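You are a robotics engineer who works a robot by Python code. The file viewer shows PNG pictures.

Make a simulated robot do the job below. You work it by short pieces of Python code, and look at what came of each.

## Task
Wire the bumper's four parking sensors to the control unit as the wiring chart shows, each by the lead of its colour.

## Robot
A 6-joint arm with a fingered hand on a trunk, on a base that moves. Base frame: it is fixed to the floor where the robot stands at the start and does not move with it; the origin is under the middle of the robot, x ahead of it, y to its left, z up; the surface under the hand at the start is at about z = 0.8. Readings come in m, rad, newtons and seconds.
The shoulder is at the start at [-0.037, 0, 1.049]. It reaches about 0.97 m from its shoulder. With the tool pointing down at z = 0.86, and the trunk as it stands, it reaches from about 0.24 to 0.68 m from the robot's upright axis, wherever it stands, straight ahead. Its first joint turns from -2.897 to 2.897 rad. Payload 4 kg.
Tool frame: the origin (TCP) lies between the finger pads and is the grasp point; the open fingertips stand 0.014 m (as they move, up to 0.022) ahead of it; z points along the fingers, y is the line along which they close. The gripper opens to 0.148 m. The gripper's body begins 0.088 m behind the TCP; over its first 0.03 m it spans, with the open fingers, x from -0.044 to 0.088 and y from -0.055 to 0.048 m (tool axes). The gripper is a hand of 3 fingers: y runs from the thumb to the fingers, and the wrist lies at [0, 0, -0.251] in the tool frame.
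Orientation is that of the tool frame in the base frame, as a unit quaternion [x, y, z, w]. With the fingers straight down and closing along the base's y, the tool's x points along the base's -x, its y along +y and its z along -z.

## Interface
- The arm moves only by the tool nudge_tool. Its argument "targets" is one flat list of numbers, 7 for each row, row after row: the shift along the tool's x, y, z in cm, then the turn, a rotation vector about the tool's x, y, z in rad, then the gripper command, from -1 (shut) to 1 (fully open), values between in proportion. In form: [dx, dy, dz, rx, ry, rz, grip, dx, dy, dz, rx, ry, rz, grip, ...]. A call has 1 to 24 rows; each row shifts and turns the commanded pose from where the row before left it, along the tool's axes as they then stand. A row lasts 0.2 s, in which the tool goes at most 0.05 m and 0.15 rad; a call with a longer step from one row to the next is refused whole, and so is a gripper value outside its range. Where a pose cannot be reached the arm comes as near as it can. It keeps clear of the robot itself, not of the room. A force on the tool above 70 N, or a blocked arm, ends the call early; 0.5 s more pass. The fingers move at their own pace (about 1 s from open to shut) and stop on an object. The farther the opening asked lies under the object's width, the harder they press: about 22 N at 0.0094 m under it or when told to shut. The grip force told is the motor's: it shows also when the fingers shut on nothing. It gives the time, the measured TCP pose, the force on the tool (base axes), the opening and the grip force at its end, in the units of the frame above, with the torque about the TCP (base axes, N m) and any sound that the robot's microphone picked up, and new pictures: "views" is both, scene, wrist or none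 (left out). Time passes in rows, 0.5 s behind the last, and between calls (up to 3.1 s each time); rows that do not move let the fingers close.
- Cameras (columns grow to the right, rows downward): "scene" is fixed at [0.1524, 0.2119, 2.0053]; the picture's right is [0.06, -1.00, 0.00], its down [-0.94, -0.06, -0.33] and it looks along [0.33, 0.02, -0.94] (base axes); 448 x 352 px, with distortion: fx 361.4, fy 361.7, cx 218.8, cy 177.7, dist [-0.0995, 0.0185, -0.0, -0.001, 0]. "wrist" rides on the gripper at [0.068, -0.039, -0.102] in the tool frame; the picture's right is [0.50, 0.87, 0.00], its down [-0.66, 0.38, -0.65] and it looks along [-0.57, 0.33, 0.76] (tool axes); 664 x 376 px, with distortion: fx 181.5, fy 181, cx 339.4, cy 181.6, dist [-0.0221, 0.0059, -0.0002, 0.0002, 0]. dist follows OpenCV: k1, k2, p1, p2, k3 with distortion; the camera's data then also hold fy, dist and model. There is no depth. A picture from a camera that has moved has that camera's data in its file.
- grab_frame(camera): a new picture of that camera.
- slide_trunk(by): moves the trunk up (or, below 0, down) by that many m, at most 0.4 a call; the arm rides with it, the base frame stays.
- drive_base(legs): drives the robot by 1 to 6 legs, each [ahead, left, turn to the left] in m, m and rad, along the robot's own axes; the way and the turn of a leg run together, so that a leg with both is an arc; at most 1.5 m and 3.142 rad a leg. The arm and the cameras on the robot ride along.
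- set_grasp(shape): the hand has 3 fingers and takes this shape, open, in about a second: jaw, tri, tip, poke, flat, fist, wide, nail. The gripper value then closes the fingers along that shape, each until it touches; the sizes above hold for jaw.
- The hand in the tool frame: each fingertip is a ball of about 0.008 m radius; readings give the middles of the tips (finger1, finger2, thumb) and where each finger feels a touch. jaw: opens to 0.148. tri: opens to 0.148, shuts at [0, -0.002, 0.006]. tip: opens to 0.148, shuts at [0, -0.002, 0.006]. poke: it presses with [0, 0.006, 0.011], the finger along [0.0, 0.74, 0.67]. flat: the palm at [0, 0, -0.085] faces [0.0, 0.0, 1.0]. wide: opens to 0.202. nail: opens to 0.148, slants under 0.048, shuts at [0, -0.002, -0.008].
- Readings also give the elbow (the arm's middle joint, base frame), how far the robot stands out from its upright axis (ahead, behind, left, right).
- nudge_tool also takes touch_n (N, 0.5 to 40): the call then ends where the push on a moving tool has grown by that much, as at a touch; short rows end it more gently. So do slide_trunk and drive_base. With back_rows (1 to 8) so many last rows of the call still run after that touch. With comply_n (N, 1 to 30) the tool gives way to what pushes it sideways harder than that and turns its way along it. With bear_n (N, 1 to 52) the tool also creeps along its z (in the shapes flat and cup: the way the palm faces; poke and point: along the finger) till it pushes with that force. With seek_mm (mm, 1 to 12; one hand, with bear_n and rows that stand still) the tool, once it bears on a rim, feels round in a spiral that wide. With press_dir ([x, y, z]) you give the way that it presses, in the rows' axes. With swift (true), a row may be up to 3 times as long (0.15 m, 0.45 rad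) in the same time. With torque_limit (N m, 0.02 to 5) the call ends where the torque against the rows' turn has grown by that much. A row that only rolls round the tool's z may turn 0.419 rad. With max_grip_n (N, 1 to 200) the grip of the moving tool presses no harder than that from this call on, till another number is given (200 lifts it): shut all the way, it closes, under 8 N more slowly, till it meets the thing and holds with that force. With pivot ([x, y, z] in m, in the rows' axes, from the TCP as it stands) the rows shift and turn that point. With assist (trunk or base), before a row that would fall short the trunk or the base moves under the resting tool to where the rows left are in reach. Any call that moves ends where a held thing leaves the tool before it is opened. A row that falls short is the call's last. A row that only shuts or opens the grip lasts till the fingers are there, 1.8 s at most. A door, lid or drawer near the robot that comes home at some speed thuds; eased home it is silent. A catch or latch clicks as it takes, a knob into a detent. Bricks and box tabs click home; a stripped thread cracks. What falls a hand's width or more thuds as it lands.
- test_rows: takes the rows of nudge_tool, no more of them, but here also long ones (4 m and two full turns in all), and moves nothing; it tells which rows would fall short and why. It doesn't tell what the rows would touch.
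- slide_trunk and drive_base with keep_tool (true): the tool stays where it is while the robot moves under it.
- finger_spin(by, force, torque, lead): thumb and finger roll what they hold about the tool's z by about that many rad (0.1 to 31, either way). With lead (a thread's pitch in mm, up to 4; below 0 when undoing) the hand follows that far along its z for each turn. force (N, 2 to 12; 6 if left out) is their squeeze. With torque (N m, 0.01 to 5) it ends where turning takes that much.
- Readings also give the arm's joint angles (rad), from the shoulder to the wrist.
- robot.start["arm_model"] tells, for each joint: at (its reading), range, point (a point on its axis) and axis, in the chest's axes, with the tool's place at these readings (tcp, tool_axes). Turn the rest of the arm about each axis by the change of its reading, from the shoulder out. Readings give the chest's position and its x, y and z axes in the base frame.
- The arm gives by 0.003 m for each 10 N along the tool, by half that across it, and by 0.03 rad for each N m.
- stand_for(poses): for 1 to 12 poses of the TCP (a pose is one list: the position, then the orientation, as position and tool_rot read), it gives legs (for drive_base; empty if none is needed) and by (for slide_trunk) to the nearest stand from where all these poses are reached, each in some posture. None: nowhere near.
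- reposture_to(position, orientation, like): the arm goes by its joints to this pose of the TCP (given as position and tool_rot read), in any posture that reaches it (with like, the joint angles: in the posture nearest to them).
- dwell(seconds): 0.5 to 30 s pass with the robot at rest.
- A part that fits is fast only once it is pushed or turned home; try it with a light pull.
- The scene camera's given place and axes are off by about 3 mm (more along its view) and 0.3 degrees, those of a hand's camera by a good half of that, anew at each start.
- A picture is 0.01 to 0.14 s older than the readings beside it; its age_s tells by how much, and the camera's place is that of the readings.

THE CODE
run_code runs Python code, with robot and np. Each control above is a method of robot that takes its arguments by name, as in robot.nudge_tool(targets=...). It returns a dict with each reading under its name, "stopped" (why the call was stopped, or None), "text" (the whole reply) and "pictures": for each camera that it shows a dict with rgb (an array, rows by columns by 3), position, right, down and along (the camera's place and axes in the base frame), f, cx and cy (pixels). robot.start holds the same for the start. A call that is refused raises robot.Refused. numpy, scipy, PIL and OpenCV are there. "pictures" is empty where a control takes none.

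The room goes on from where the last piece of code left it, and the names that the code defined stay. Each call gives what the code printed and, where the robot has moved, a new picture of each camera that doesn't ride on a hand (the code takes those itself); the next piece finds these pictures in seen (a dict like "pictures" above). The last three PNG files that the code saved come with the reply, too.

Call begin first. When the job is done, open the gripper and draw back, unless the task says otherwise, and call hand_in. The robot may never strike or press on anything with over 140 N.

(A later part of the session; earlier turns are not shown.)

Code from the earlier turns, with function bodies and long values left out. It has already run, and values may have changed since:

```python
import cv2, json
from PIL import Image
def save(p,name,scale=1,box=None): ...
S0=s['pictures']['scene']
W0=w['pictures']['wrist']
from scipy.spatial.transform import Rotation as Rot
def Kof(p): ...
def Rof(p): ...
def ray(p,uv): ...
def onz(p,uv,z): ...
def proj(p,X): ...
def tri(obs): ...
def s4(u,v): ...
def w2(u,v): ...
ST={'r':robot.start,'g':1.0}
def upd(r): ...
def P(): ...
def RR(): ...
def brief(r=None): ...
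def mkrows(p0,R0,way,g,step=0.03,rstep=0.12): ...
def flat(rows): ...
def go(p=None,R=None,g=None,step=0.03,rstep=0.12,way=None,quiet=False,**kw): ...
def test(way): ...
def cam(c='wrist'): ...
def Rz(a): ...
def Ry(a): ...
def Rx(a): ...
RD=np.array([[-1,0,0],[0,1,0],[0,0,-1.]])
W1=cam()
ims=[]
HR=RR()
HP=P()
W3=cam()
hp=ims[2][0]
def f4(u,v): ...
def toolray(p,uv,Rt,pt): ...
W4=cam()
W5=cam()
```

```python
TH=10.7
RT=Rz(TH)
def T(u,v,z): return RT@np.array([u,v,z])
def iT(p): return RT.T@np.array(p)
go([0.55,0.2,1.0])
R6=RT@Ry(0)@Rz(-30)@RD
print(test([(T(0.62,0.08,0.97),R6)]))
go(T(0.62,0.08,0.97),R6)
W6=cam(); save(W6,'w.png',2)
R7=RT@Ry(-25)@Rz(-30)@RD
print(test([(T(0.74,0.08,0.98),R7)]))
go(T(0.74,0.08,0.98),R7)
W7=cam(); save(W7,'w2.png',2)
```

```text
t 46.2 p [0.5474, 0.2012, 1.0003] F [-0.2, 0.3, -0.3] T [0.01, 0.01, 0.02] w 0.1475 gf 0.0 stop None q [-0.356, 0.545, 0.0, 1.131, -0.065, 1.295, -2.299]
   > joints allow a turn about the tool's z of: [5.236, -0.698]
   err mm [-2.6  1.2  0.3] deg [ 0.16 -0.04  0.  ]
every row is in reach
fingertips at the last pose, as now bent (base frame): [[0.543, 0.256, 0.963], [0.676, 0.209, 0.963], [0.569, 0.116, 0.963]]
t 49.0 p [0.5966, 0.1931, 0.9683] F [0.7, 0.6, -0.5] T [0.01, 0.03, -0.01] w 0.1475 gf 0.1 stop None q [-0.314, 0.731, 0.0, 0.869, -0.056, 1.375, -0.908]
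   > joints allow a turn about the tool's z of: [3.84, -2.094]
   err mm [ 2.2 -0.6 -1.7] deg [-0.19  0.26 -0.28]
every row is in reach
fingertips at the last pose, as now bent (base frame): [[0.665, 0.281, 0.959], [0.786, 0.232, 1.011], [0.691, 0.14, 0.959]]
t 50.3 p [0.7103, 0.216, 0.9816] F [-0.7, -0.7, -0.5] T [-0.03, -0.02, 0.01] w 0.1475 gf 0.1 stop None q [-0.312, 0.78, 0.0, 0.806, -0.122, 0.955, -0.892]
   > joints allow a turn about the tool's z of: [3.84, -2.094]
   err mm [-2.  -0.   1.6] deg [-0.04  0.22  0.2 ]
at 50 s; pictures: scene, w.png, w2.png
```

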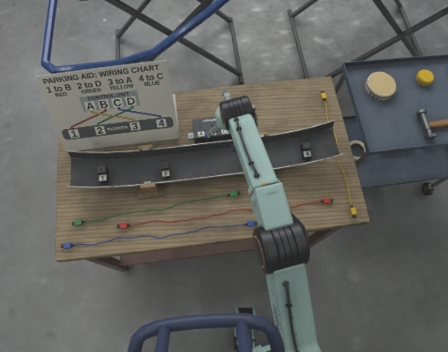

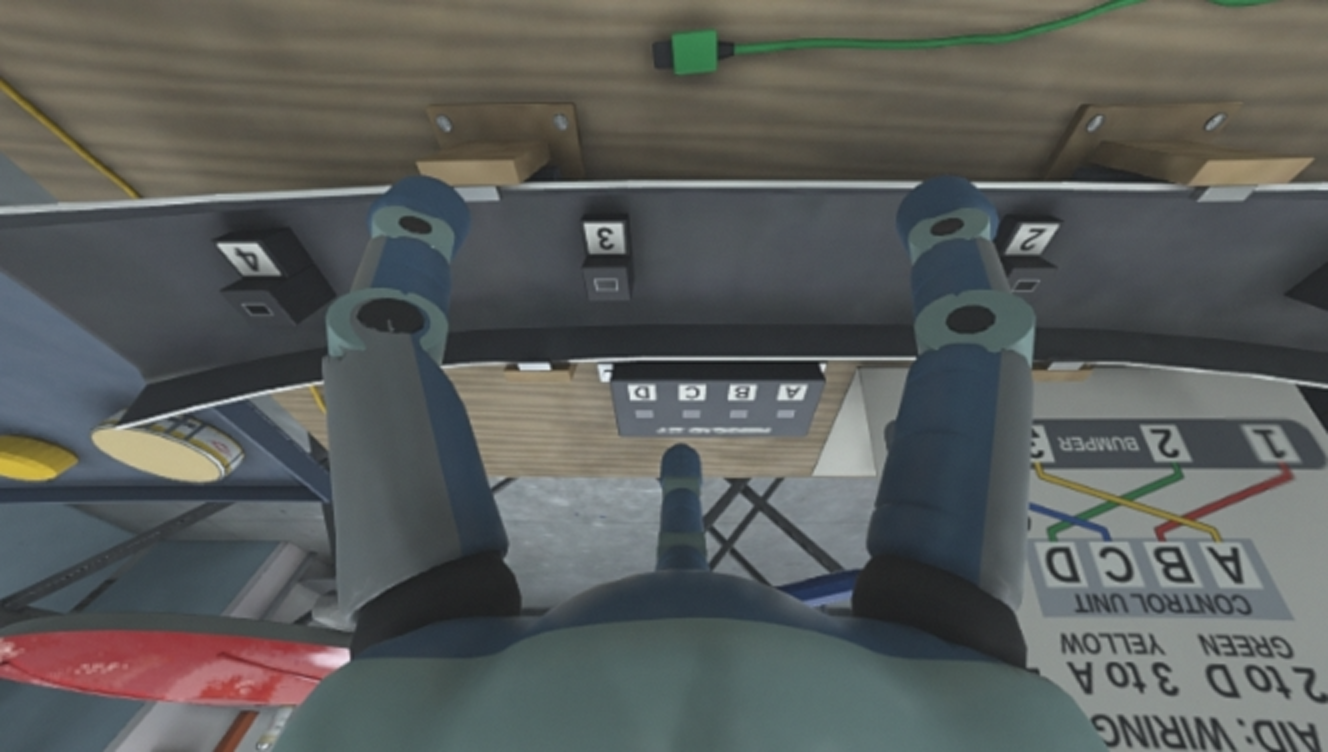

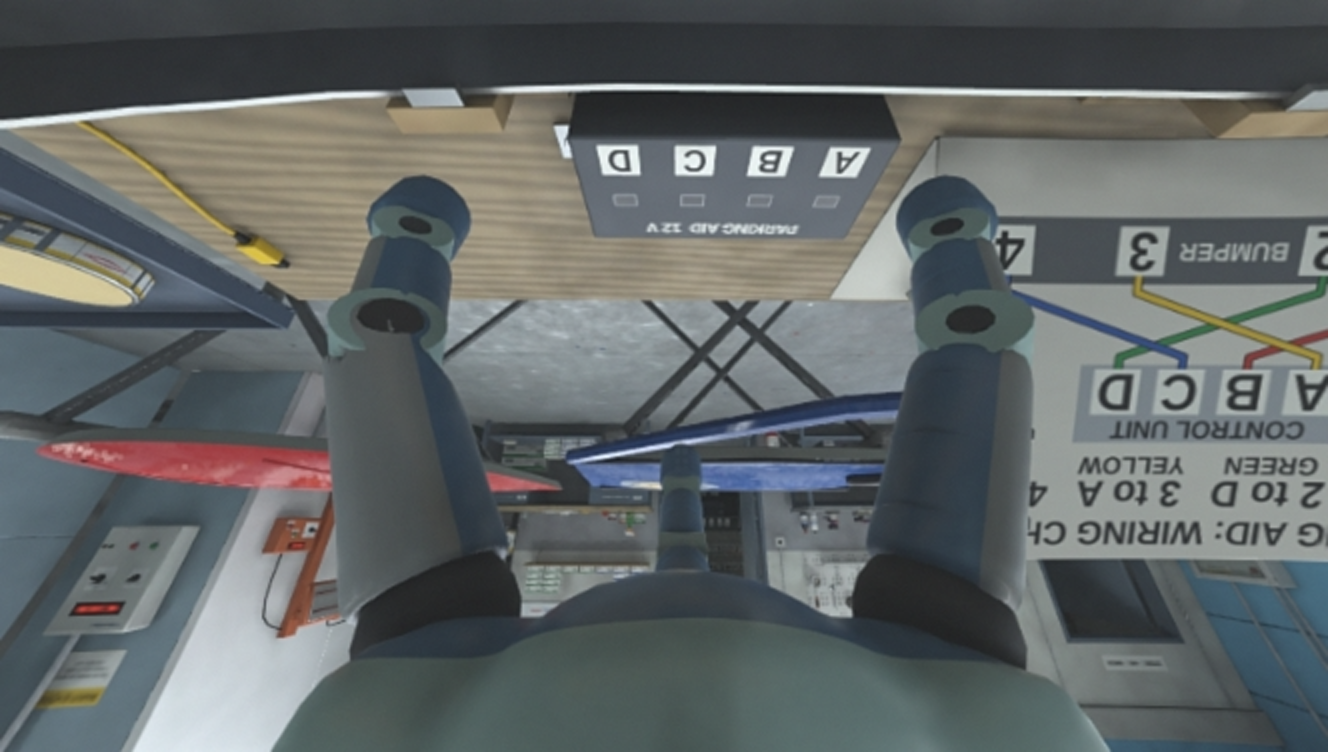

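```python
def show(n,obs):
    X,e=tri(obs); print(n,iT(X),[list(x) for x in e]); return X
SK={}
SK['A']=show('A',[(W5,w2(485,266)),(W6,w2(786,414)),(W7,w2(826,202)),(W3,w2(113,383))])
SK['B']=show('B',[(W6,w2(739,414)),(W7,w2(760,201)),(W3,w2(19,322))])
SK['C']=show('C',[(W5,w2(414,130)),(W4,w2(401,92)),(W6,w2(692,414)),(W7,w2(693,200))])
SK['D']=show('D',[(W5,w2(364,31)),(W6,w2(645,414)),(W7,w2(625,200))])
SK['2']=show('2',[(W5,w2(686,385)),(W4,w2(659,386)),(W6,w2(1025,286)),(S0,s4(540,459))])
SK['3']=show('3',[(W1,w2(424,22)),(W6,w2(606,285)),(W0,w2(605,330))])
SK['4']=show('4',[(W6,w2(257,310)),(S0,s4(1104,380))])
show('lab3',[(W1,w2(469,39)),(W6,w2(605,237)),(W0,w2(611,308)),(W3,w2(184,40))])
show('lab2',[(W5,w2(712,369)),(W4,w2(686,373)),(W6,w2(1031,238)),(S0,s4(543,493))])
show('clip front L',[(W4,w2(723,437)),(W6,w2(1225,193)),(S0,s4(470,529))])
show('clip front R',[(W0,w2(562,282)),(W6,w2(470,193))])
show('clip back R',[(W7,w2(432,97)),(W6,w2(535,367)),(W0,w2(549,358))])
show('chart top R',[(W5,w2(93,676)),(S0,s4(545,38))])
show('chart bot R',[(W5,w2(555,320)),(W7,w2(938,138)),(S0,s4(595,353))])
show('greenR',[(W3,w2(530,190)),(W6,w2(695,51)),(W5,w2(838,47))])
show('yF',[(W7,w2(258,250)),(S0,s4(1174,183))])
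show('bumper end R back',[(W6,w2(124,426)),(S0,s4(1216,283))])
def line(obs):
    # each obs: picture and a pixel on a line that runs along v
    A=[];b=[]
    for p,uv in obs:
        o=iT(p['position']);d=iT(ray(p,uv)); n=np.array([d[2],-d[0]]);n/=np.linalg.norm(n);A.append(n);b.append(n@o[[0,2]])
    x=np.linalg.lstsq(np.array(A),np.array(b),rcond=None)[0]; return x,np.array(A)@x-b
print('front rim',line([(W4,w2(755,130)),(W6,w2(750,183)),(S0,s4(750,505)),(W3,w2(320,165))]))
print('back rim',line([(W4,w2(525,130)),(W6,w2(750,358)),(W7,w2(740,87)),(S0,s4(750,366)),(W3,w2(120,302))]))
print('table front',line([(W3,w2(840,170)),(W4,w2(1030,110)),(S0,s4(750,760))]))
for n,a in [('greenL',(190,690)),('redL',(372,703)),('blueL',(148,783)),('redR',(1187,603)),('blueR',(884,696)),('yN',(1294,645)),('yF',(1174,183)),('c1',(105,845)),('c2',(1358,684)),('c3',(1203,108))]:
    print(n,iT(onz(S0,s4(*a),0.81)))
save(W6,'w.png',8,(270,90,370,170)); save(W3,'w2.png',8,(240,0,420,130))
```

```text
A [0.7875 0.1707 0.8572] [[np.float64(-0.2), np.float64(0.1)], [np.float64(-0.9), np.float64(0.2)], [np.float64(0.4), np.float64(-0.3)], [np.float64(1.4), np.float64(0.6)]]
B [0.7875 0.1296 0.8571] [[np.float64(-0.5), np.float64(0.2)], [np.float64(0.3), np.float64(-0.0)], [np.float64(1.3), np.float64(0.4)]]
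C [0.7869 0.0874 0.857 ] [[np.float64(0.4), np.float64(-0.2)], [np.float64(0.3), np.float64(2.2)], [np.float64(-0.8), np.float64(-0.0)], [np.float64(-0.2), np.float64(-0.1)]]
D [0.786  0.0465 0.858 ] [[np.float64(0.2), np.float64(0.4)], [np.float64(-0.5), np.float64(0.1)], [np.float64(0.5), np.float64(-0.1)]]
2 [0.6609 0.3069 0.8561] [[np.float64(0.5), np.float64(-0.0)], [np.float64(0.2), np.float64(0.7)], [np.float64(-1.9), np.float64(-0.2)], [np.float64(-0.1), np.float64(-0.3)]]
3 [0.664  0.0286 0.848 ] [[np.float64(0.0), np.float64(0.5)], [np.float64(0.4), np.float64(-0.2)], [np.float64(-0.5), np.float64(0.0)]]
4 [ 0.6587 -0.179   0.8867] [[np.float64(0.0), np.float64(0.0)], [np.float64(0.0), np.float64(0.0)]]
lab3 [0.6341 0.0292 0.8396] [[np.float64(-0.1), np.float64(0.9)], [np.float64(-0.7), np.float64(0.1)], [np.float64(-0.4), np.float64(0.2)], [np.float64(3.1), np.float64(0.9)]]
lab2 [0.6361 0.3087 0.8369] [[np.float64(0.4), np.float64(0.4)], [np.float64(0.1), np.float64(0.7)], [np.float64(-2.6), np.float64(0.1)], [np.float64(-0.1), np.float64(-0.0)]]
clip front L [0.5999 0.3681 0.8675] [[np.float64(-0.0), np.float64(0.6)], [np.float64(-1.7), np.float64(-0.1)], [np.float64(0.0), np.float64(0.0)]]
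clip front R [ 0.5969 -0.0299  0.8719] [[np.float64(-0.3), np.float64(0.2)], [np.float64(0.4), np.float64(-0.6)]]
clip back R [ 0.7229 -0.0321  0.8647] [[np.float64(0.6), np.float64(0.2)], [np.float64(-0.4), np.float64(-0.7)], [np.float64(-0.0), np.float64(0.4)]]
chart top R [0.931  0.2538 1.0641] [[np.float64(-0.4), np.float64(0.1)], [np.float64(-0.0), np.float64(0.0)]]
chart bot R [0.7812 0.2541 0.8027] [[np.float64(0.2), np.float64(-0.3)], [np.float64(0.8), np.float64(-0.8)], [np.float64(-0.0), np.float64(-0.4)]]
greenR [0.5422 0.0863 0.8108] [[np.float64(1.1), np.float64(1.0)], [np.float64(-1.1), np.float64(1.3)], [np.float64(0.3), np.float64(0.2)]]
yF [ 0.8888 -0.3185  0.8055] [[np.float64(0.7), np.float64(0.6)], [np.float64(0.1), np.float64(0.3)]]
bumper end R back [ 0.7217 -0.2821  0.9236] [[np.float64(-0.9), np.float64(-0.8)], [np.float64(-0.2), np.float64(-0.3)]]
front rim (array([0.5969, 0.8582]), array([ 0.0008,  0.0002, -0.002 ,  0.0011]))
back rim (array([0.722 , 0.8606]), array([ 0.002 , -0.0019, -0.0006, -0.0006,  0.0012]))
table front (array([0.3903, 0.7905]), array([-0.0063,  0.0044,  0.0025]))
greenL [0.5065 0.6265 0.81  ]
redL [0.4765 0.4704 0.81  ]
blueL [0.4308 0.6631 0.81  ]
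redR [ 0.4747 -0.2322  0.81  ]
blueR [0.4286 0.0414 0.81  ]
yN [ 0.4256 -0.3173  0.81  ]
yF [ 0.8875 -0.3163  0.81  ]
c1 [0.3831 0.6999 0.81  ]
c2 [ 0.3844 -0.3649  0.81  ]
c3 [ 0.969  -0.3659  0.81  ]
at 50 s; pictures: w.png, w2.png
```

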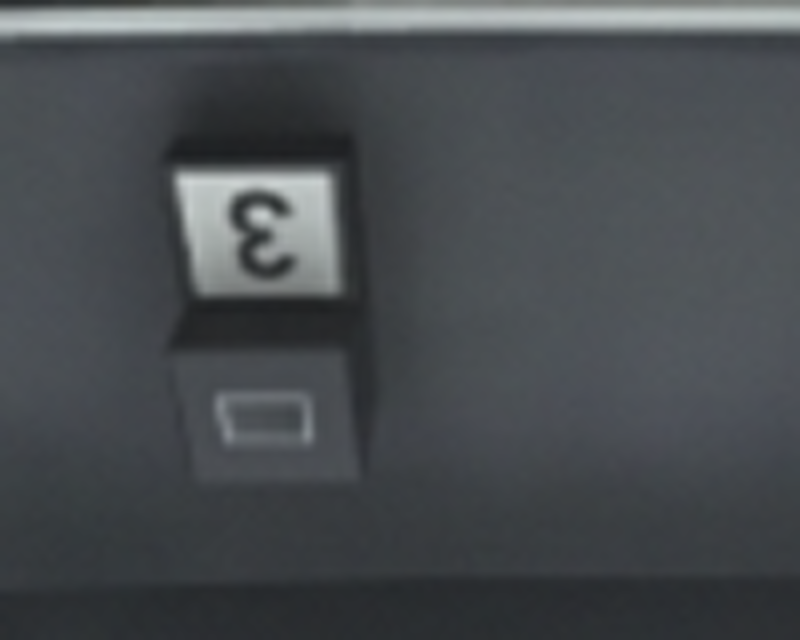

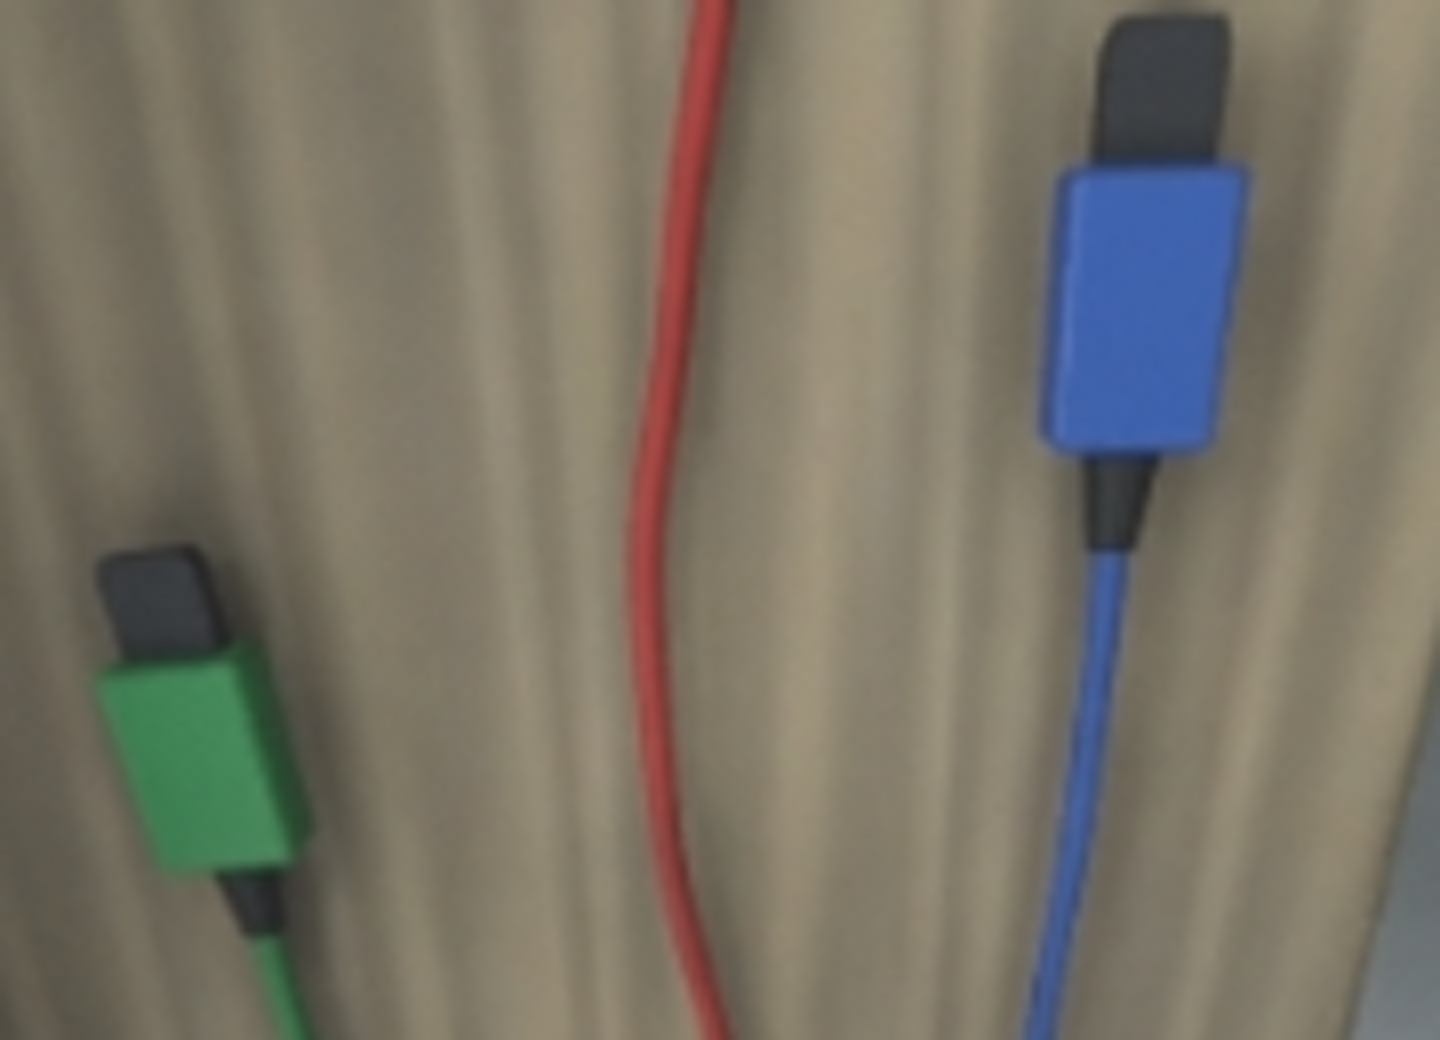

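```python
UP=np.array([0,0,1.])
def Rg(a,t,n=UP):
    a=np.array(a,float);a/=np.linalg.norm(a);t=np.radians(t)
    z=a*np.sin(t)-n*np.cos(t);y=-(a*np.cos(t)+n*np.sin(t));return np.column_stack([np.cross(y,z),y,z])
U=RT[:,0];V=RT[:,1]
go(T(0.50,0.06,1.02),RT@RD)
go(T(0.43,0.06,0.90),RT@RD,g=0)
W8=cam()
w=[(T(0.43,0.04,0.89),Rg(-V,35)),(T(0.43,0.03,0.87),Rg(-V,58))]
print(test(w))
go(*w[0]); W9=cam()
go(*w[1],g=-0.3); W10=cam()
save(W8,'w.png',2);save(W9,'w2.png',2);save(W10,'w3.png',2)
```

```text
t 52.5 p [0.4821, 0.1511, 1.0176] F [-0.5, -1.0, -0.5] T [-0.02, 0.02, 0.01] w 0.1475 gf 0.0 stop None q [-0.307, 0.298, 0.0, 1.492, -0.056, 1.171, -1.435]
   > joints allow a turn about the tool's z of: [4.363, -1.571]
   err mm [ 1.9 -0.7 -2.4] deg [ 0.27 -0.44  0.21]
t 53.9 p [0.4097, 0.139, 0.9008] F [0.0, -0.1, -0.1] T [0.0, -0.03, 0.02] w 0.0817 gf 4.9 stop None q [-0.321, 0.284, 0.0, 1.904, -0.084, 0.787, -1.384]
   > joints allow a turn about the tool's z of: [4.363, -1.571]
   err mm [-1.7  0.2  0.8] deg [-0.24  0.09  0.08]
every row is in reach
fingertips at the last pose, as now bent (base frame): [[0.377, 0.109, 0.847], [0.456, 0.124, 0.847], [0.423, 0.08, 0.907]]
t 55.6 p [0.4161, 0.1197, 0.8904] F [0.2, -0.2, -0.5] T [0.0, 0.04, -0.01] w 0.0732 gf 0.1 stop None q [-0.565, 0.461, 0.0, 1.819, -0.75, 1.108, -0.703]
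   > joints allow a turn about the tool's z of: [3.665, -2.269]
   err mm [1.  0.6 0.4] deg [ 0.18 -0.12 -0.07]
t 56.9 p [0.4166, 0.1082, 0.8704] F [0.7, 0.5, 0.5] T [-0.04, -0.03, 0.02] w 0.0505 gf 0.1 stop None q [-0.653, 0.696, 0.0, 1.73, -0.974, 1.405, -0.466]
   > joints allow a turn about the tool's z of: [3.491, -2.443]
   err mm [-0.4 -1.1  0.4] deg [-0.14 -0.34 -0.15]
at 57 s; pictures: scene, w.png, w2.png, w3.png
```

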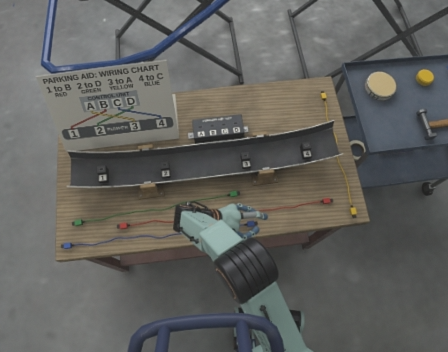

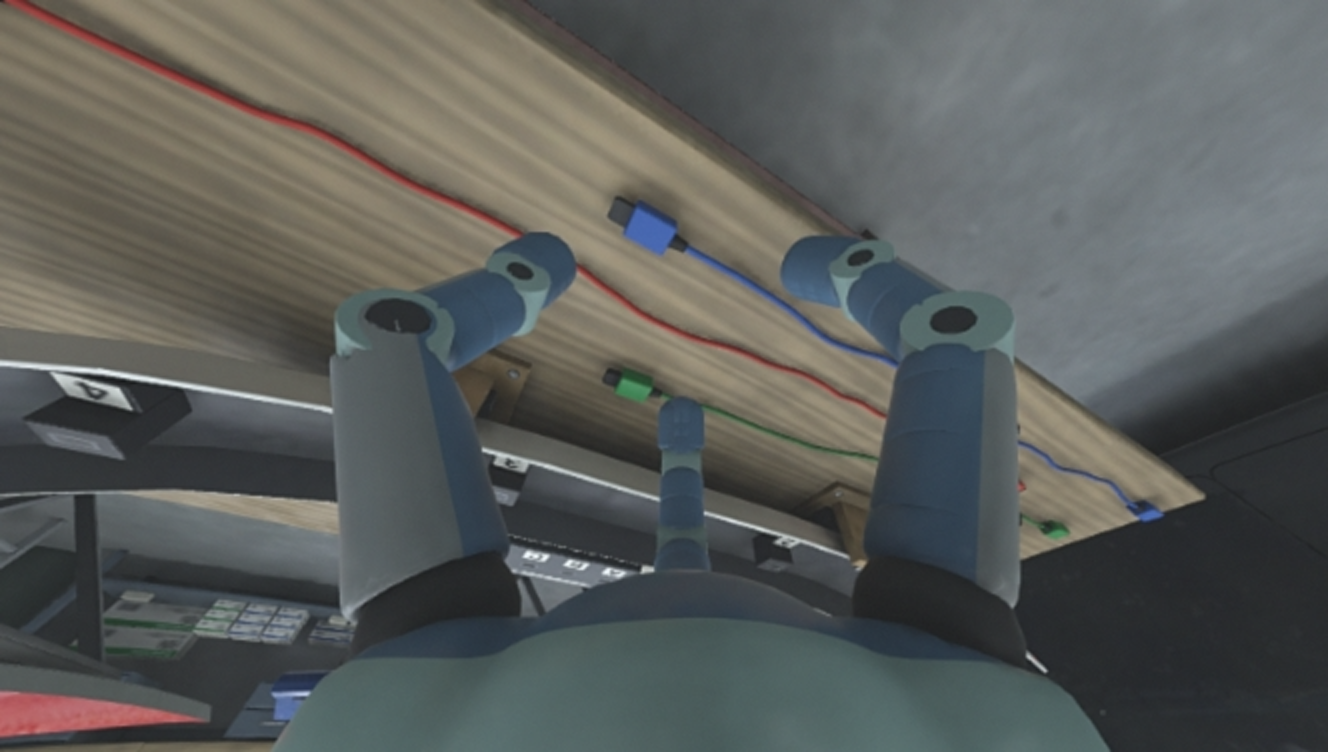

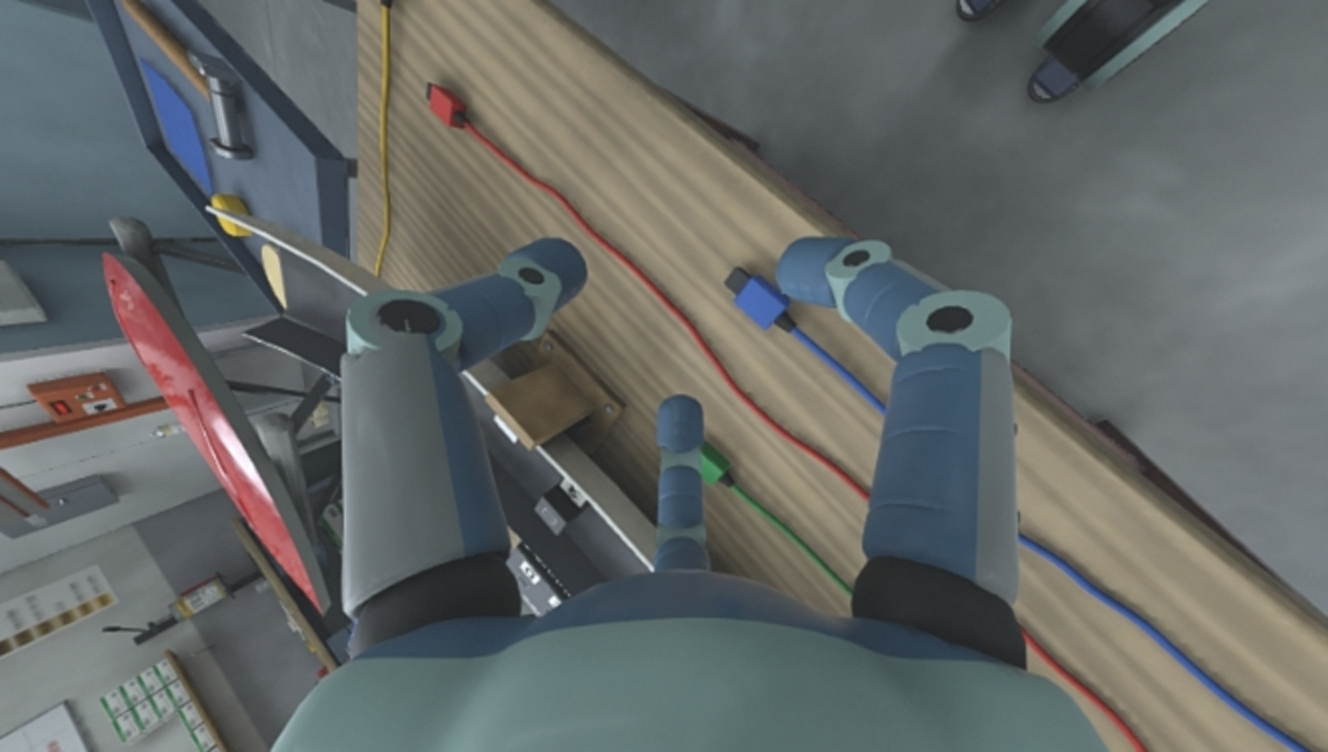

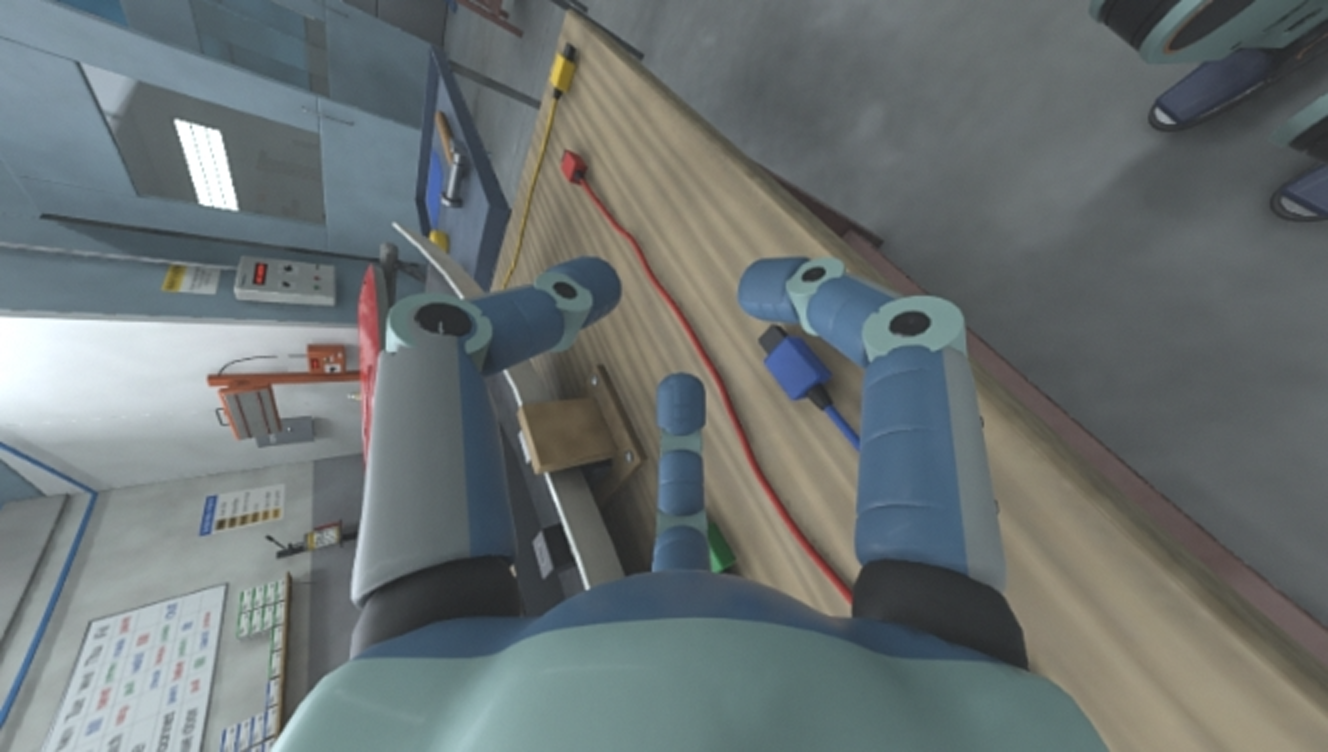

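```python
from scipy.optimize import least_squares
from scipy.ndimage import map_coordinates, gaussian_filter
from scipy.spatial import ConvexHull
def score(p,col):
    im=p['rgb'].astype(float);r,g,b=im[...,0],im[...,1],im[...,2]
    if col=='blue': s=b-g
    if col=='red': s=r-g
    if col=='green': s=g-(r+b)/2
    if col=='yellow': s=(r+g)/2-b
    if col=='dark': s=-(r+g+b)/3
    return gaussian_filter(s,0.5)
SG=np.array([[i,j,k] for i in(-1,1) for j in(-1,1) for k in(-1,1)],float)
def boxpts(c,R,d): return c+(SG*np.array(d)/2)@R.T
def edgeobs(p,sc,pts,rng=3.0,minG=4):
    uv=proj(p,pts);h=ConvexHull(uv).vertices;cen=uv[h].mean(0);out=[]
    for i,j in zip(h,np.roll(h,-1)):
        e=uv[j]-uv[i];L=np.linalg.norm(e)
        if L<3: continue
        n=np.array([e[1],-e[0]])/L
        if n@(uv[i]-cen)<0:n=-n
        for s in np.arange(1.5,L-1.4,1.0):
            q=uv[i]+e*s/L;ts=np.arange(-rng,rng+.01,.1);Q=q+ts[:,None]*n
            v=map_coordinates(sc,[Q[:,1],Q[:,0]],order=3,mode='nearest',prefilter=False);g=-np.gradient(v,.1);k=g.argmax()
            if g[k]>minG and 0<k<len(ts)-1: out.append((i,j,Q[k],n))
    return out
def edgeres(p,pts,ob):
    if not ob: return np.zeros(0)
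    uv=proj(p,pts);I=[o[0] for o in ob];J=[o[1] for o in ob];Q=np.array([o[2] for o in ob])
    e=uv[J]-uv[I];e/=np.linalg.norm(e,axis=1)[:,None];d=Q-uv[I];return d[:,0]*e[:,1]-d[:,1]*e[:,0]
def overlay(p,boxes,half=32,sc=8,cen=None,pts=None):
    uv0=proj(p,boxes[0]).mean(0) if cen is None else np.array(cen)
    x0,y0=int(uv0[0])-half,int(uv0[1])-half
    im=cv2.copyMakeBorder(p['rgb'],300,300,300,300,0)[y0+300:y0+300+2*half,x0+300:x0+300+2*half]
    im=np.ascontiguousarray(cv2.resize(im,None,fx=sc,fy=sc,interpolation=cv2.INTER_CUBIC))
    f=lambda X:(proj(p,X)-[x0,y0]+.5)*sc-.5
    for b in boxes:
        uv=f(b)
        if len(b)==8: E=[(i,j) for i in range(8) for j in range(i) if np.abs(SG[i]-SG[j]).sum()==2]
        else: E=[(i,(i+1)%len(b)) for i in range(len(b))]
        for i,j in E: cv2.line(im,tuple(np.round(uv[i]).astype(int).tolist()),tuple(np.round(uv[j]).astype(int).tolist()),(255,255,255),1,cv2.LINE_AA)
    if pts is not None:
        for q in f(pts): cv2.circle(im,tuple(np.round(q).astype(int).tolist()),3,(255,0,255),-1)
    return im
def Rplug(yaw): return Rz(yaw)   # x: nose, y: width, z: up
views=[W3,W8,W9,W10]
x=np.array([0.417,0.122,0.8055,-79,0.023,0.017,0.011])
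scs=[score(p,'blue') for p in views]
for it in range(6):
    mk=lambda x:boxpts(x[:3],Rplug(x[3]),x[4:])
    obs=[edgeobs(p,s,mk(x),3 if it<3 else 1.5) for p,s in zip(views,scs)]
    f=lambda x:np.concatenate([edgeres(p,mk(x),o) for p,o in zip(views,obs)])
    r=least_squares(f,x,loss='soft_l1',f_scale=.3,x_scale=[1e-3]*3+[1]+[1e-3]*3);x=r.x
    print(x,len(r.fun),np.std(r.fun))
Image.fromarray(np.vstack([np.hstack([overlay(p,[mk(x)],sc=9) for p in views[:2]]),np.hstack([overlay(p,[mk(x)],sc=9) for p in views[2:]])])).save('w.png')
```

```text
[  0.4164   0.1226   0.8053 -79.3329   0.0242   0.0178   0.0092] 312 1.2202355535757958
[  0.4163   0.1225   0.8037 -79.1238   0.024    0.0167   0.0157] 307 0.8644439345073964
[  0.4163   0.1226   0.8042 -79.1414   0.0241   0.017    0.0139] 320 0.8118565439860265
[  0.4163   0.1227   0.8039 -79.184    0.0242   0.0167   0.0153] 297 0.6706260116304358
[  0.4163   0.1227   0.8039 -79.2423   0.0242   0.0166   0.016 ] 291 0.6464419952006437
[  0.4164   0.1227   0.804  -79.2258   0.024    0.0164   0.0169] 279 0.5779551944022577
at 57 s; pictures: w.png
```

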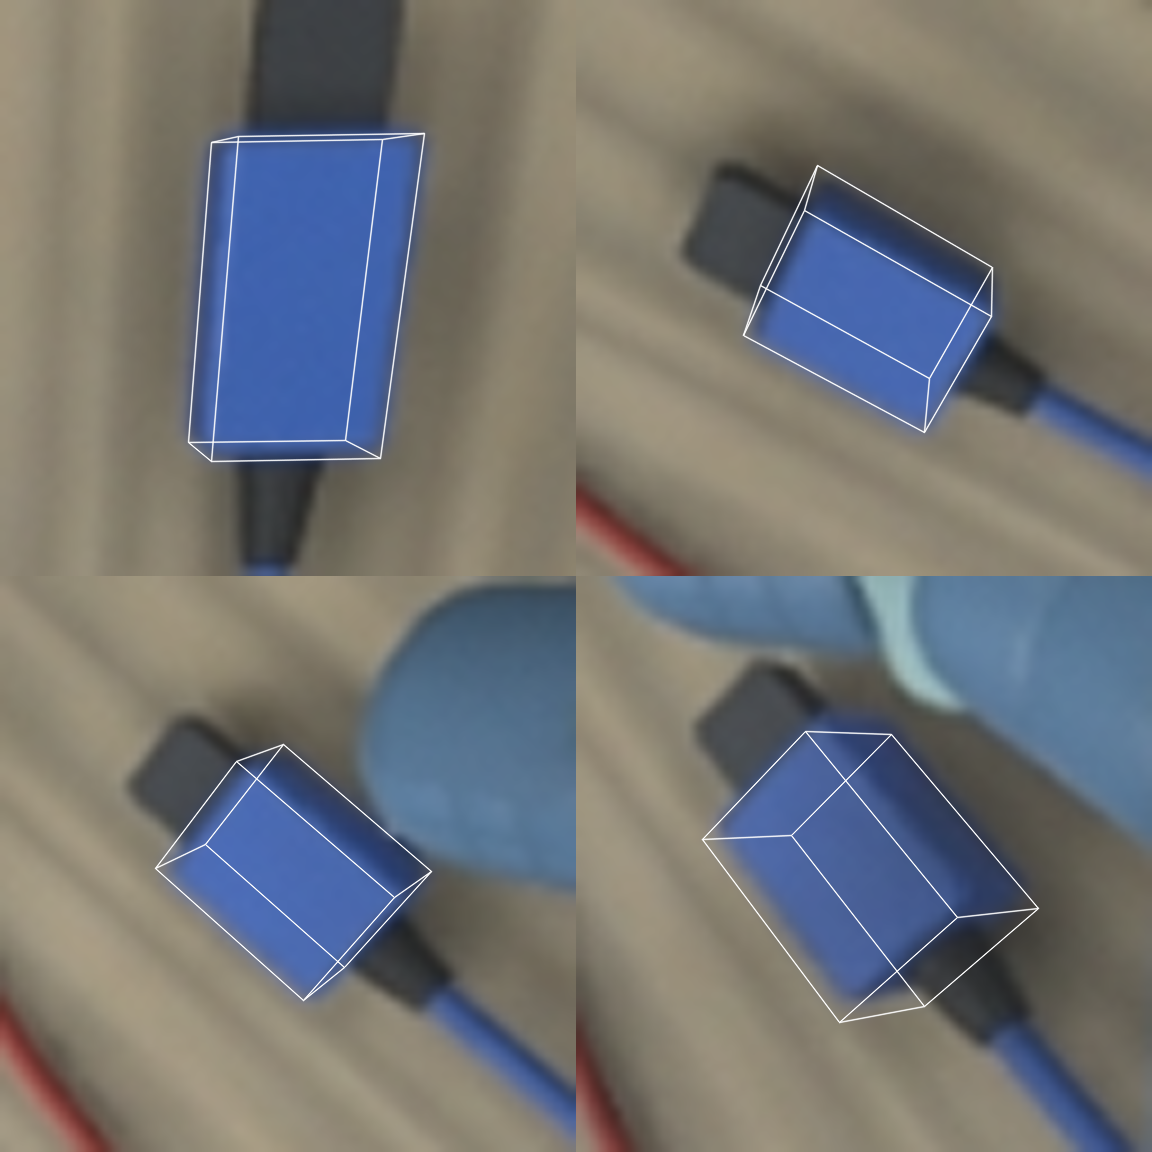

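```python
def look(c='wrist',t=0.6):
    upd(robot.dwell(seconds=t)); p=dict(cam(c)); p['tp']=P(); p['tR']=RR(); p['tips']=np.array(ST['r']['fingertips']); return p
pb=np.array([0.4163,0.1226,0.806])
CV=[look()]
for Rr,d in [(Rg(-V,50),0.035),(Rg(-V,25),0.05),(RT@Rz(50)@RD,0.045),(RT@Rz(-20)@RD,0.045),(RT@Rz(-80)@RD,0.045),(RT@Rz(-140)@RD,0.045),(RT@Rz(-140)@RD,0.10),(RT@Rz(-60)@RD@Rot.from_rotvec(np.array([.5,.87,0])*-0.5).as_matrix(),0.05)]:
    dv=Rr@np.array([-0.068,0.039,0.125]);dv/=np.linalg.norm(dv)
    pt=pb+[0,0,d]
    pt[:2]=pb[:2]-dv[:2]*0.01
    go(pt,Rr,g=-0.1,quiet=True); CV.append(look()); print(P(),CV[-1]['age_s'],ST['r']['wrist_force'])
b=boxpts(pb,Rplug(-79.2),[0.024,0.018,0.012])
Image.fromarray(np.vstack([np.hstack([overlay(p,[b],sc=6) for p in CV[i:i+3]]) for i in (0,3,6)])).save('w.png')
```

```text
[0.4107 0.1257 0.8402] 0.042 [0.2, 0.5, -0.4]
[0.4129 0.1251 0.8546] 0.032 [0.4, 0.0, -0.5]
[0.4154 0.1169 0.8522] 0.026 [0.4, 0.9, -0.4]
[0.4111 0.12   0.8512] 0.02 [0.1, -0.6, 1.3]
[0.4118 0.1281 0.8508] 0.03 [0.4, 0.9, 0.1]
[0.4187 0.1268 0.8516] 0.023 [0.4, -0.1, -0.3]
[0.4146 0.1287 0.9043] 0.045 [-0.6, -0.7, 0.2]
[0.4087 0.1245 0.858 ] 0.024 [0.7, -0.7, 0.3]
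at 77 s; pictures: scene, w.png
```

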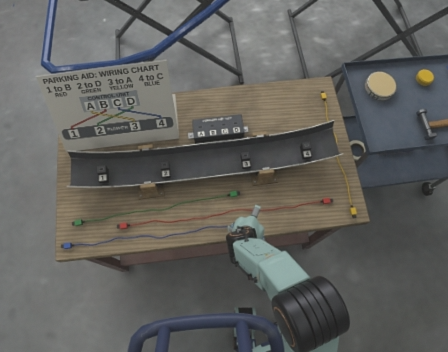

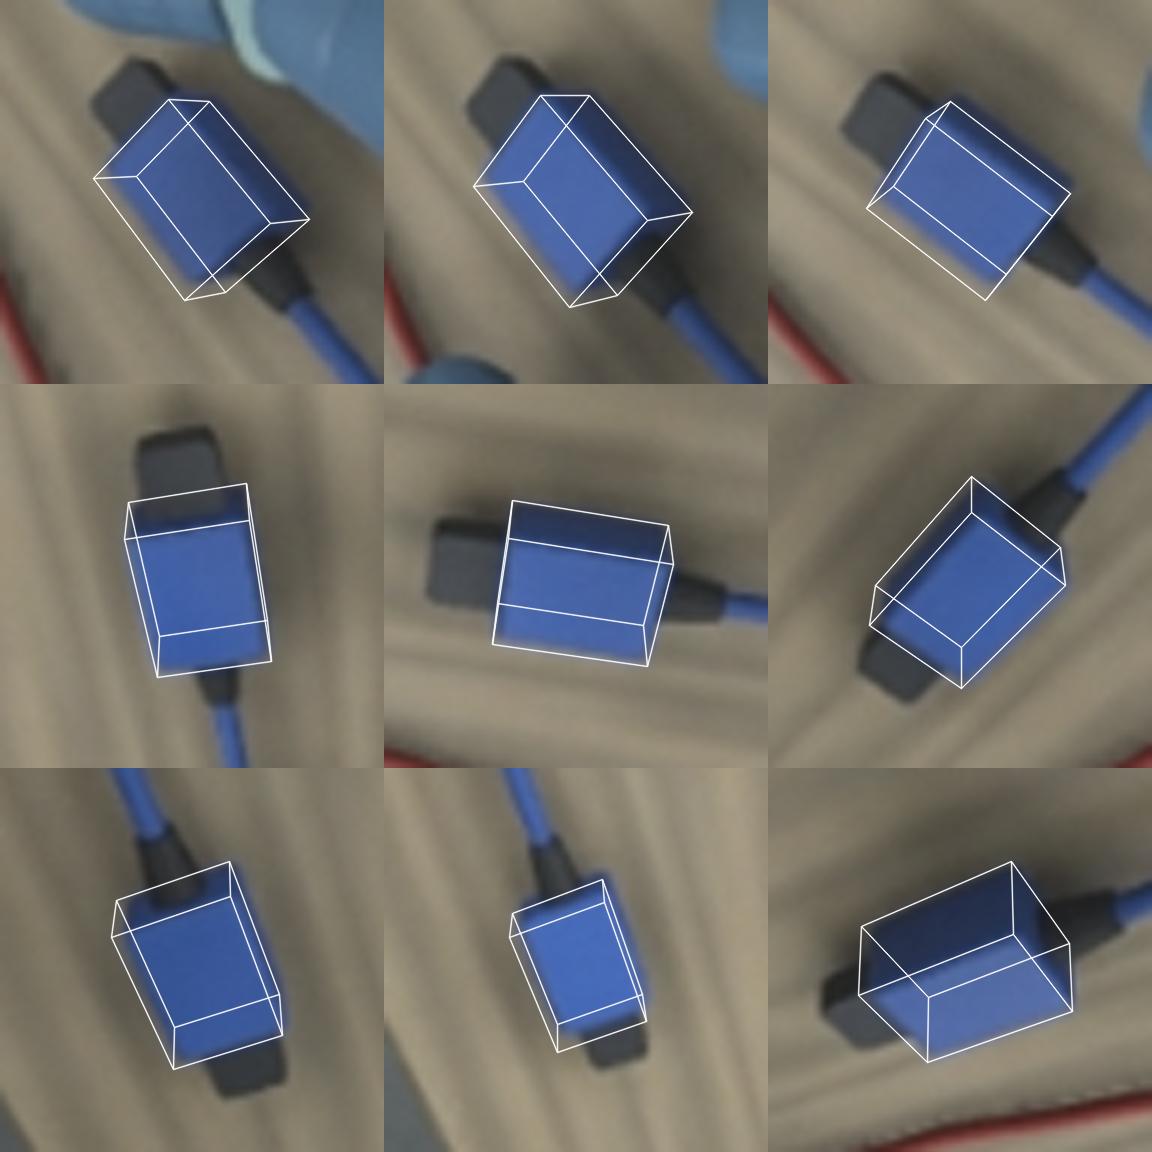

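```python
def corr(p,c):
    q=dict(p);R=Rof(p);q['position']=np.array(p['position'])+R.T@c[:3]
    R2=Rot.from_rotvec(c[3:6]).as_matrix()@R;q['right'],q['down'],q['along']=R2;return q
for p in CV: print(p['tR'].T@(p['position']-p['tp']),p['tR'].T@p['along'])
views=CV;scs=[score(p,'blue') for p in views];N=len(views)
x=np.r_[0.4163,0.1226,0.806,-79.2,0.024,0.018,0.012,np.zeros(6),np.zeros(3*N)]
mk=lambda x:boxpts(x[:3],Rplug(x[3]),x[4:7])
vw=lambda x,k:corr(views[k],x[7:13]+np.r_[x[13+3*k:16+3*k],0,0,0])
for it in range(5):
    obs=[edgeobs(vw(x,k),scs[k],mk(x),3 if it<3 else 1.5) for k in range(N)]
    f=lambda x:np.concatenate([edgeres(vw(x,k),mk(x),obs[k]) for k in range(N)]+[x[7:10]/0.002*1.5,x[10:13]/0.003*1.5,x[13:]/0.0005*1.5])
    r=least_squares(f,x,loss='soft_l1',f_scale=1,x_scale=[1e-3]*3+[1]+[1e-3]*(9+3*N));x=r.x
    print(x[:13],len(r.fun),np.std(r.fun))
print(np.round(x[13:].reshape(-1,3)*1000,2))
XB=x.copy()
Image.fromarray(np.vstack([np.hstack([overlay(vw(x,k),[mk(x),boxpts(x[:3]+Rplug(x[3])[:,0]*0.0175,Rplug(x[3]),[0.011,0.012,0.006])],sc=6) for k in range(i,i+3)]) for i in (0,3,6)])).save('w.png')
```

```text
[ 0.0676 -0.0384 -0.1015] [-0.5653  0.3264  0.7575]
[ 0.0668 -0.0387 -0.1013] [-0.5656  0.3269  0.7571]
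[ 0.0697 -0.0401 -0.1034] [-0.5655  0.3266  0.7573]
[ 0.0671 -0.039  -0.1023] [-0.5673  0.3251  0.7566]
[ 0.0667 -0.0394 -0.1018] [-0.5679  0.3267  0.7555]
[ 0.0666 -0.039  -0.103 ] [-0.5667  0.3266  0.7565]
[ 0.0661 -0.0388 -0.1024] [-0.5652  0.3287  0.7567]
[ 0.0678 -0.0379 -0.1004] [-0.566   0.3269  0.7567]
[ 0.0676 -0.0391 -0.1018] [-0.5666  0.3253  0.757 ]
[  0.4165   0.1222   0.8074 -79.5613   0.0229   0.0171   0.0117  -0.0011
   0.0008   0.0018   0.0008   0.0004  -0.0013] 736 0.45928189031953665
[  0.4165   0.1223   0.8074 -79.6748   0.023    0.0172   0.0117  -0.0011
   0.0009   0.0014   0.0012   0.0002  -0.0015] 708 0.45033180840355913
[  0.4165   0.1223   0.8073 -79.7085   0.023    0.0172   0.0117  -0.0011
   0.0009   0.0013   0.0012   0.0002  -0.0015] 707 0.4340968444293099
[  0.4164   0.1224   0.8073 -79.5853   0.0231   0.0171   0.0119  -0.001
   0.0009   0.0013   0.0011   0.0003  -0.0015] 701 0.32155826499267764
[  0.4164   0.1224   0.8073 -79.5786   0.0231   0.0171   0.0119  -0.001
   0.0009   0.0013   0.0011   0.0004  -0.0015] 705 0.31373138324555044
[[-0.23  0.46  0.03]
 [-0.15  0.07 -0.07]
 [-0.63  0.68  0.32]
 [ 0.97 -0.64 -0.03]
 [ 0.68 -0.24 -0.02]
 [-0.2  -0.39 -0.07]
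 [ 0.07 -0.1  -0.05]
 [ 0.07  1.05  0.08]
 [-0.01 -0.07 -0.04]]
at 77 s; pictures: w.png
```

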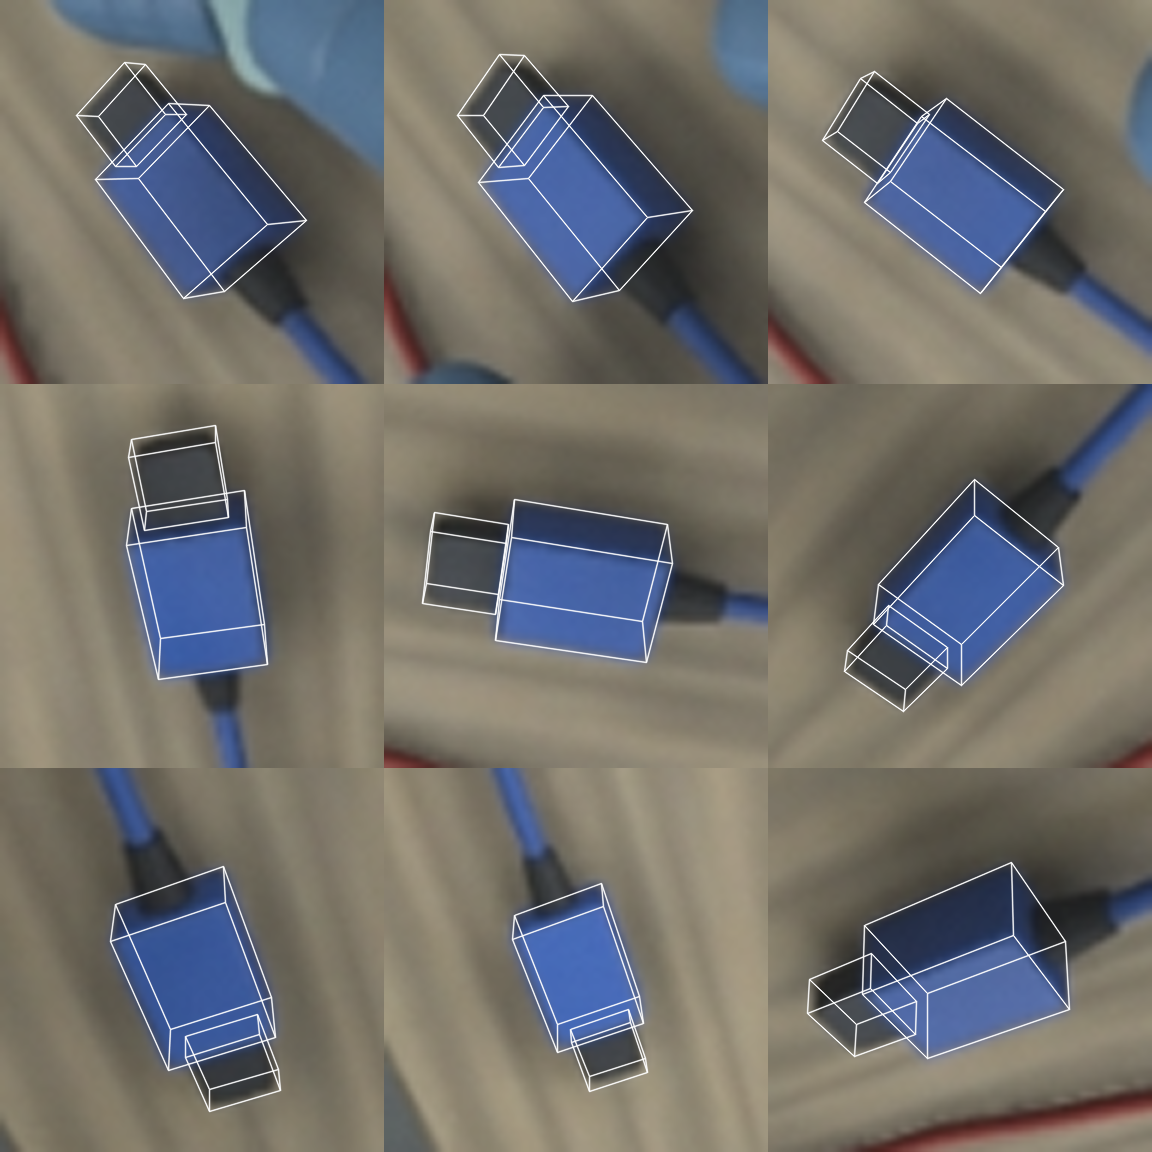

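```python
CC=XB[7:13].copy(); DB=np.array([0.0231,0.0171,0.0119]); DN=np.array([0.011,0.0115,0.0055])
def look(c='wrist',t=0.6):
    upd(robot.dwell(seconds=t)); p=dict(cam(c)); 
    if c=='wrist': p=corr(p,CC)
    p['tp']=P(); p['tR']=RR(); p['tips']=np.array(ST['r']['fingertips']); return p
def plugboxes(c,R): return [boxpts(c,R,DB),boxpts(c+R[:,0]*(DB[0]+DN[0])/2,R,DN)]
PIN=np.array([0,0.009,0.005])
def gw(w): return w/0.074-1
pb=XB[:3].copy(); a=Rplug(XB[3])[:,0]
go(pb+[0,0,0.06],RT@RD,quiet=True)
RG=Rg(a,55)
tg=pb-0.0045*a; tg[2]=0.808
go(tg-RG@PIN+[0,0,0.03],RG,g=gw(0.033))
go(tg-RG@PIN+[0,0,0.012],RG,step=0.01)
p=look(); print(p['tips'], p['tp']+p['tips']@p['tR'].T, tg)
Image.fromarray(overlay(p,plugboxes(pb,Rplug(XB[3])),half=60,sc=8,pts=p['tp']+p['tips']@p['tR'].T)).save('w.png')
```

```text
t 81.4 p [0.4181, 0.1277, 0.8484] F [-0.5, 0.3, -0.7] T [-0.04, 0.01, -0.03] w 0.0334 gf 0.0 stop None q [-0.663, 0.731, 0.0, 1.693, -0.935, 1.363, -0.468]
   > joints allow a turn about the tool's z of: [3.491, -2.443]
   err mm [2.3 1.9 0.2] deg [-0.13 -0.1  -0.16]
t 82.1 p [0.4162, 0.1257, 0.8307] F [0.4, -0.1, 1.1] T [-0.04, -0.02, 0.01] w 0.0334 gf 0.0 stop None q [-0.66, 0.763, 0.0, 1.695, -0.944, 1.34, -0.442]
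   > joints allow a turn about the tool's z of: [3.316, -2.443]
   err mm [ 0.4 -0.1  0.5] deg [-0.12 -0.2  -0.1 ]
[[ 0.0208  0.0119  0.0055]
 [-0.0211  0.0117  0.0057]
 [ 0.     -0.0243  0.0052]] [[0.3953 0.1241 0.8179]
 [0.4366 0.1314 0.8179]
 [0.4195 0.1077 0.8477]] [0.4156 0.1268 0.808 ]
at 83 s; pictures: scene, w.png
```

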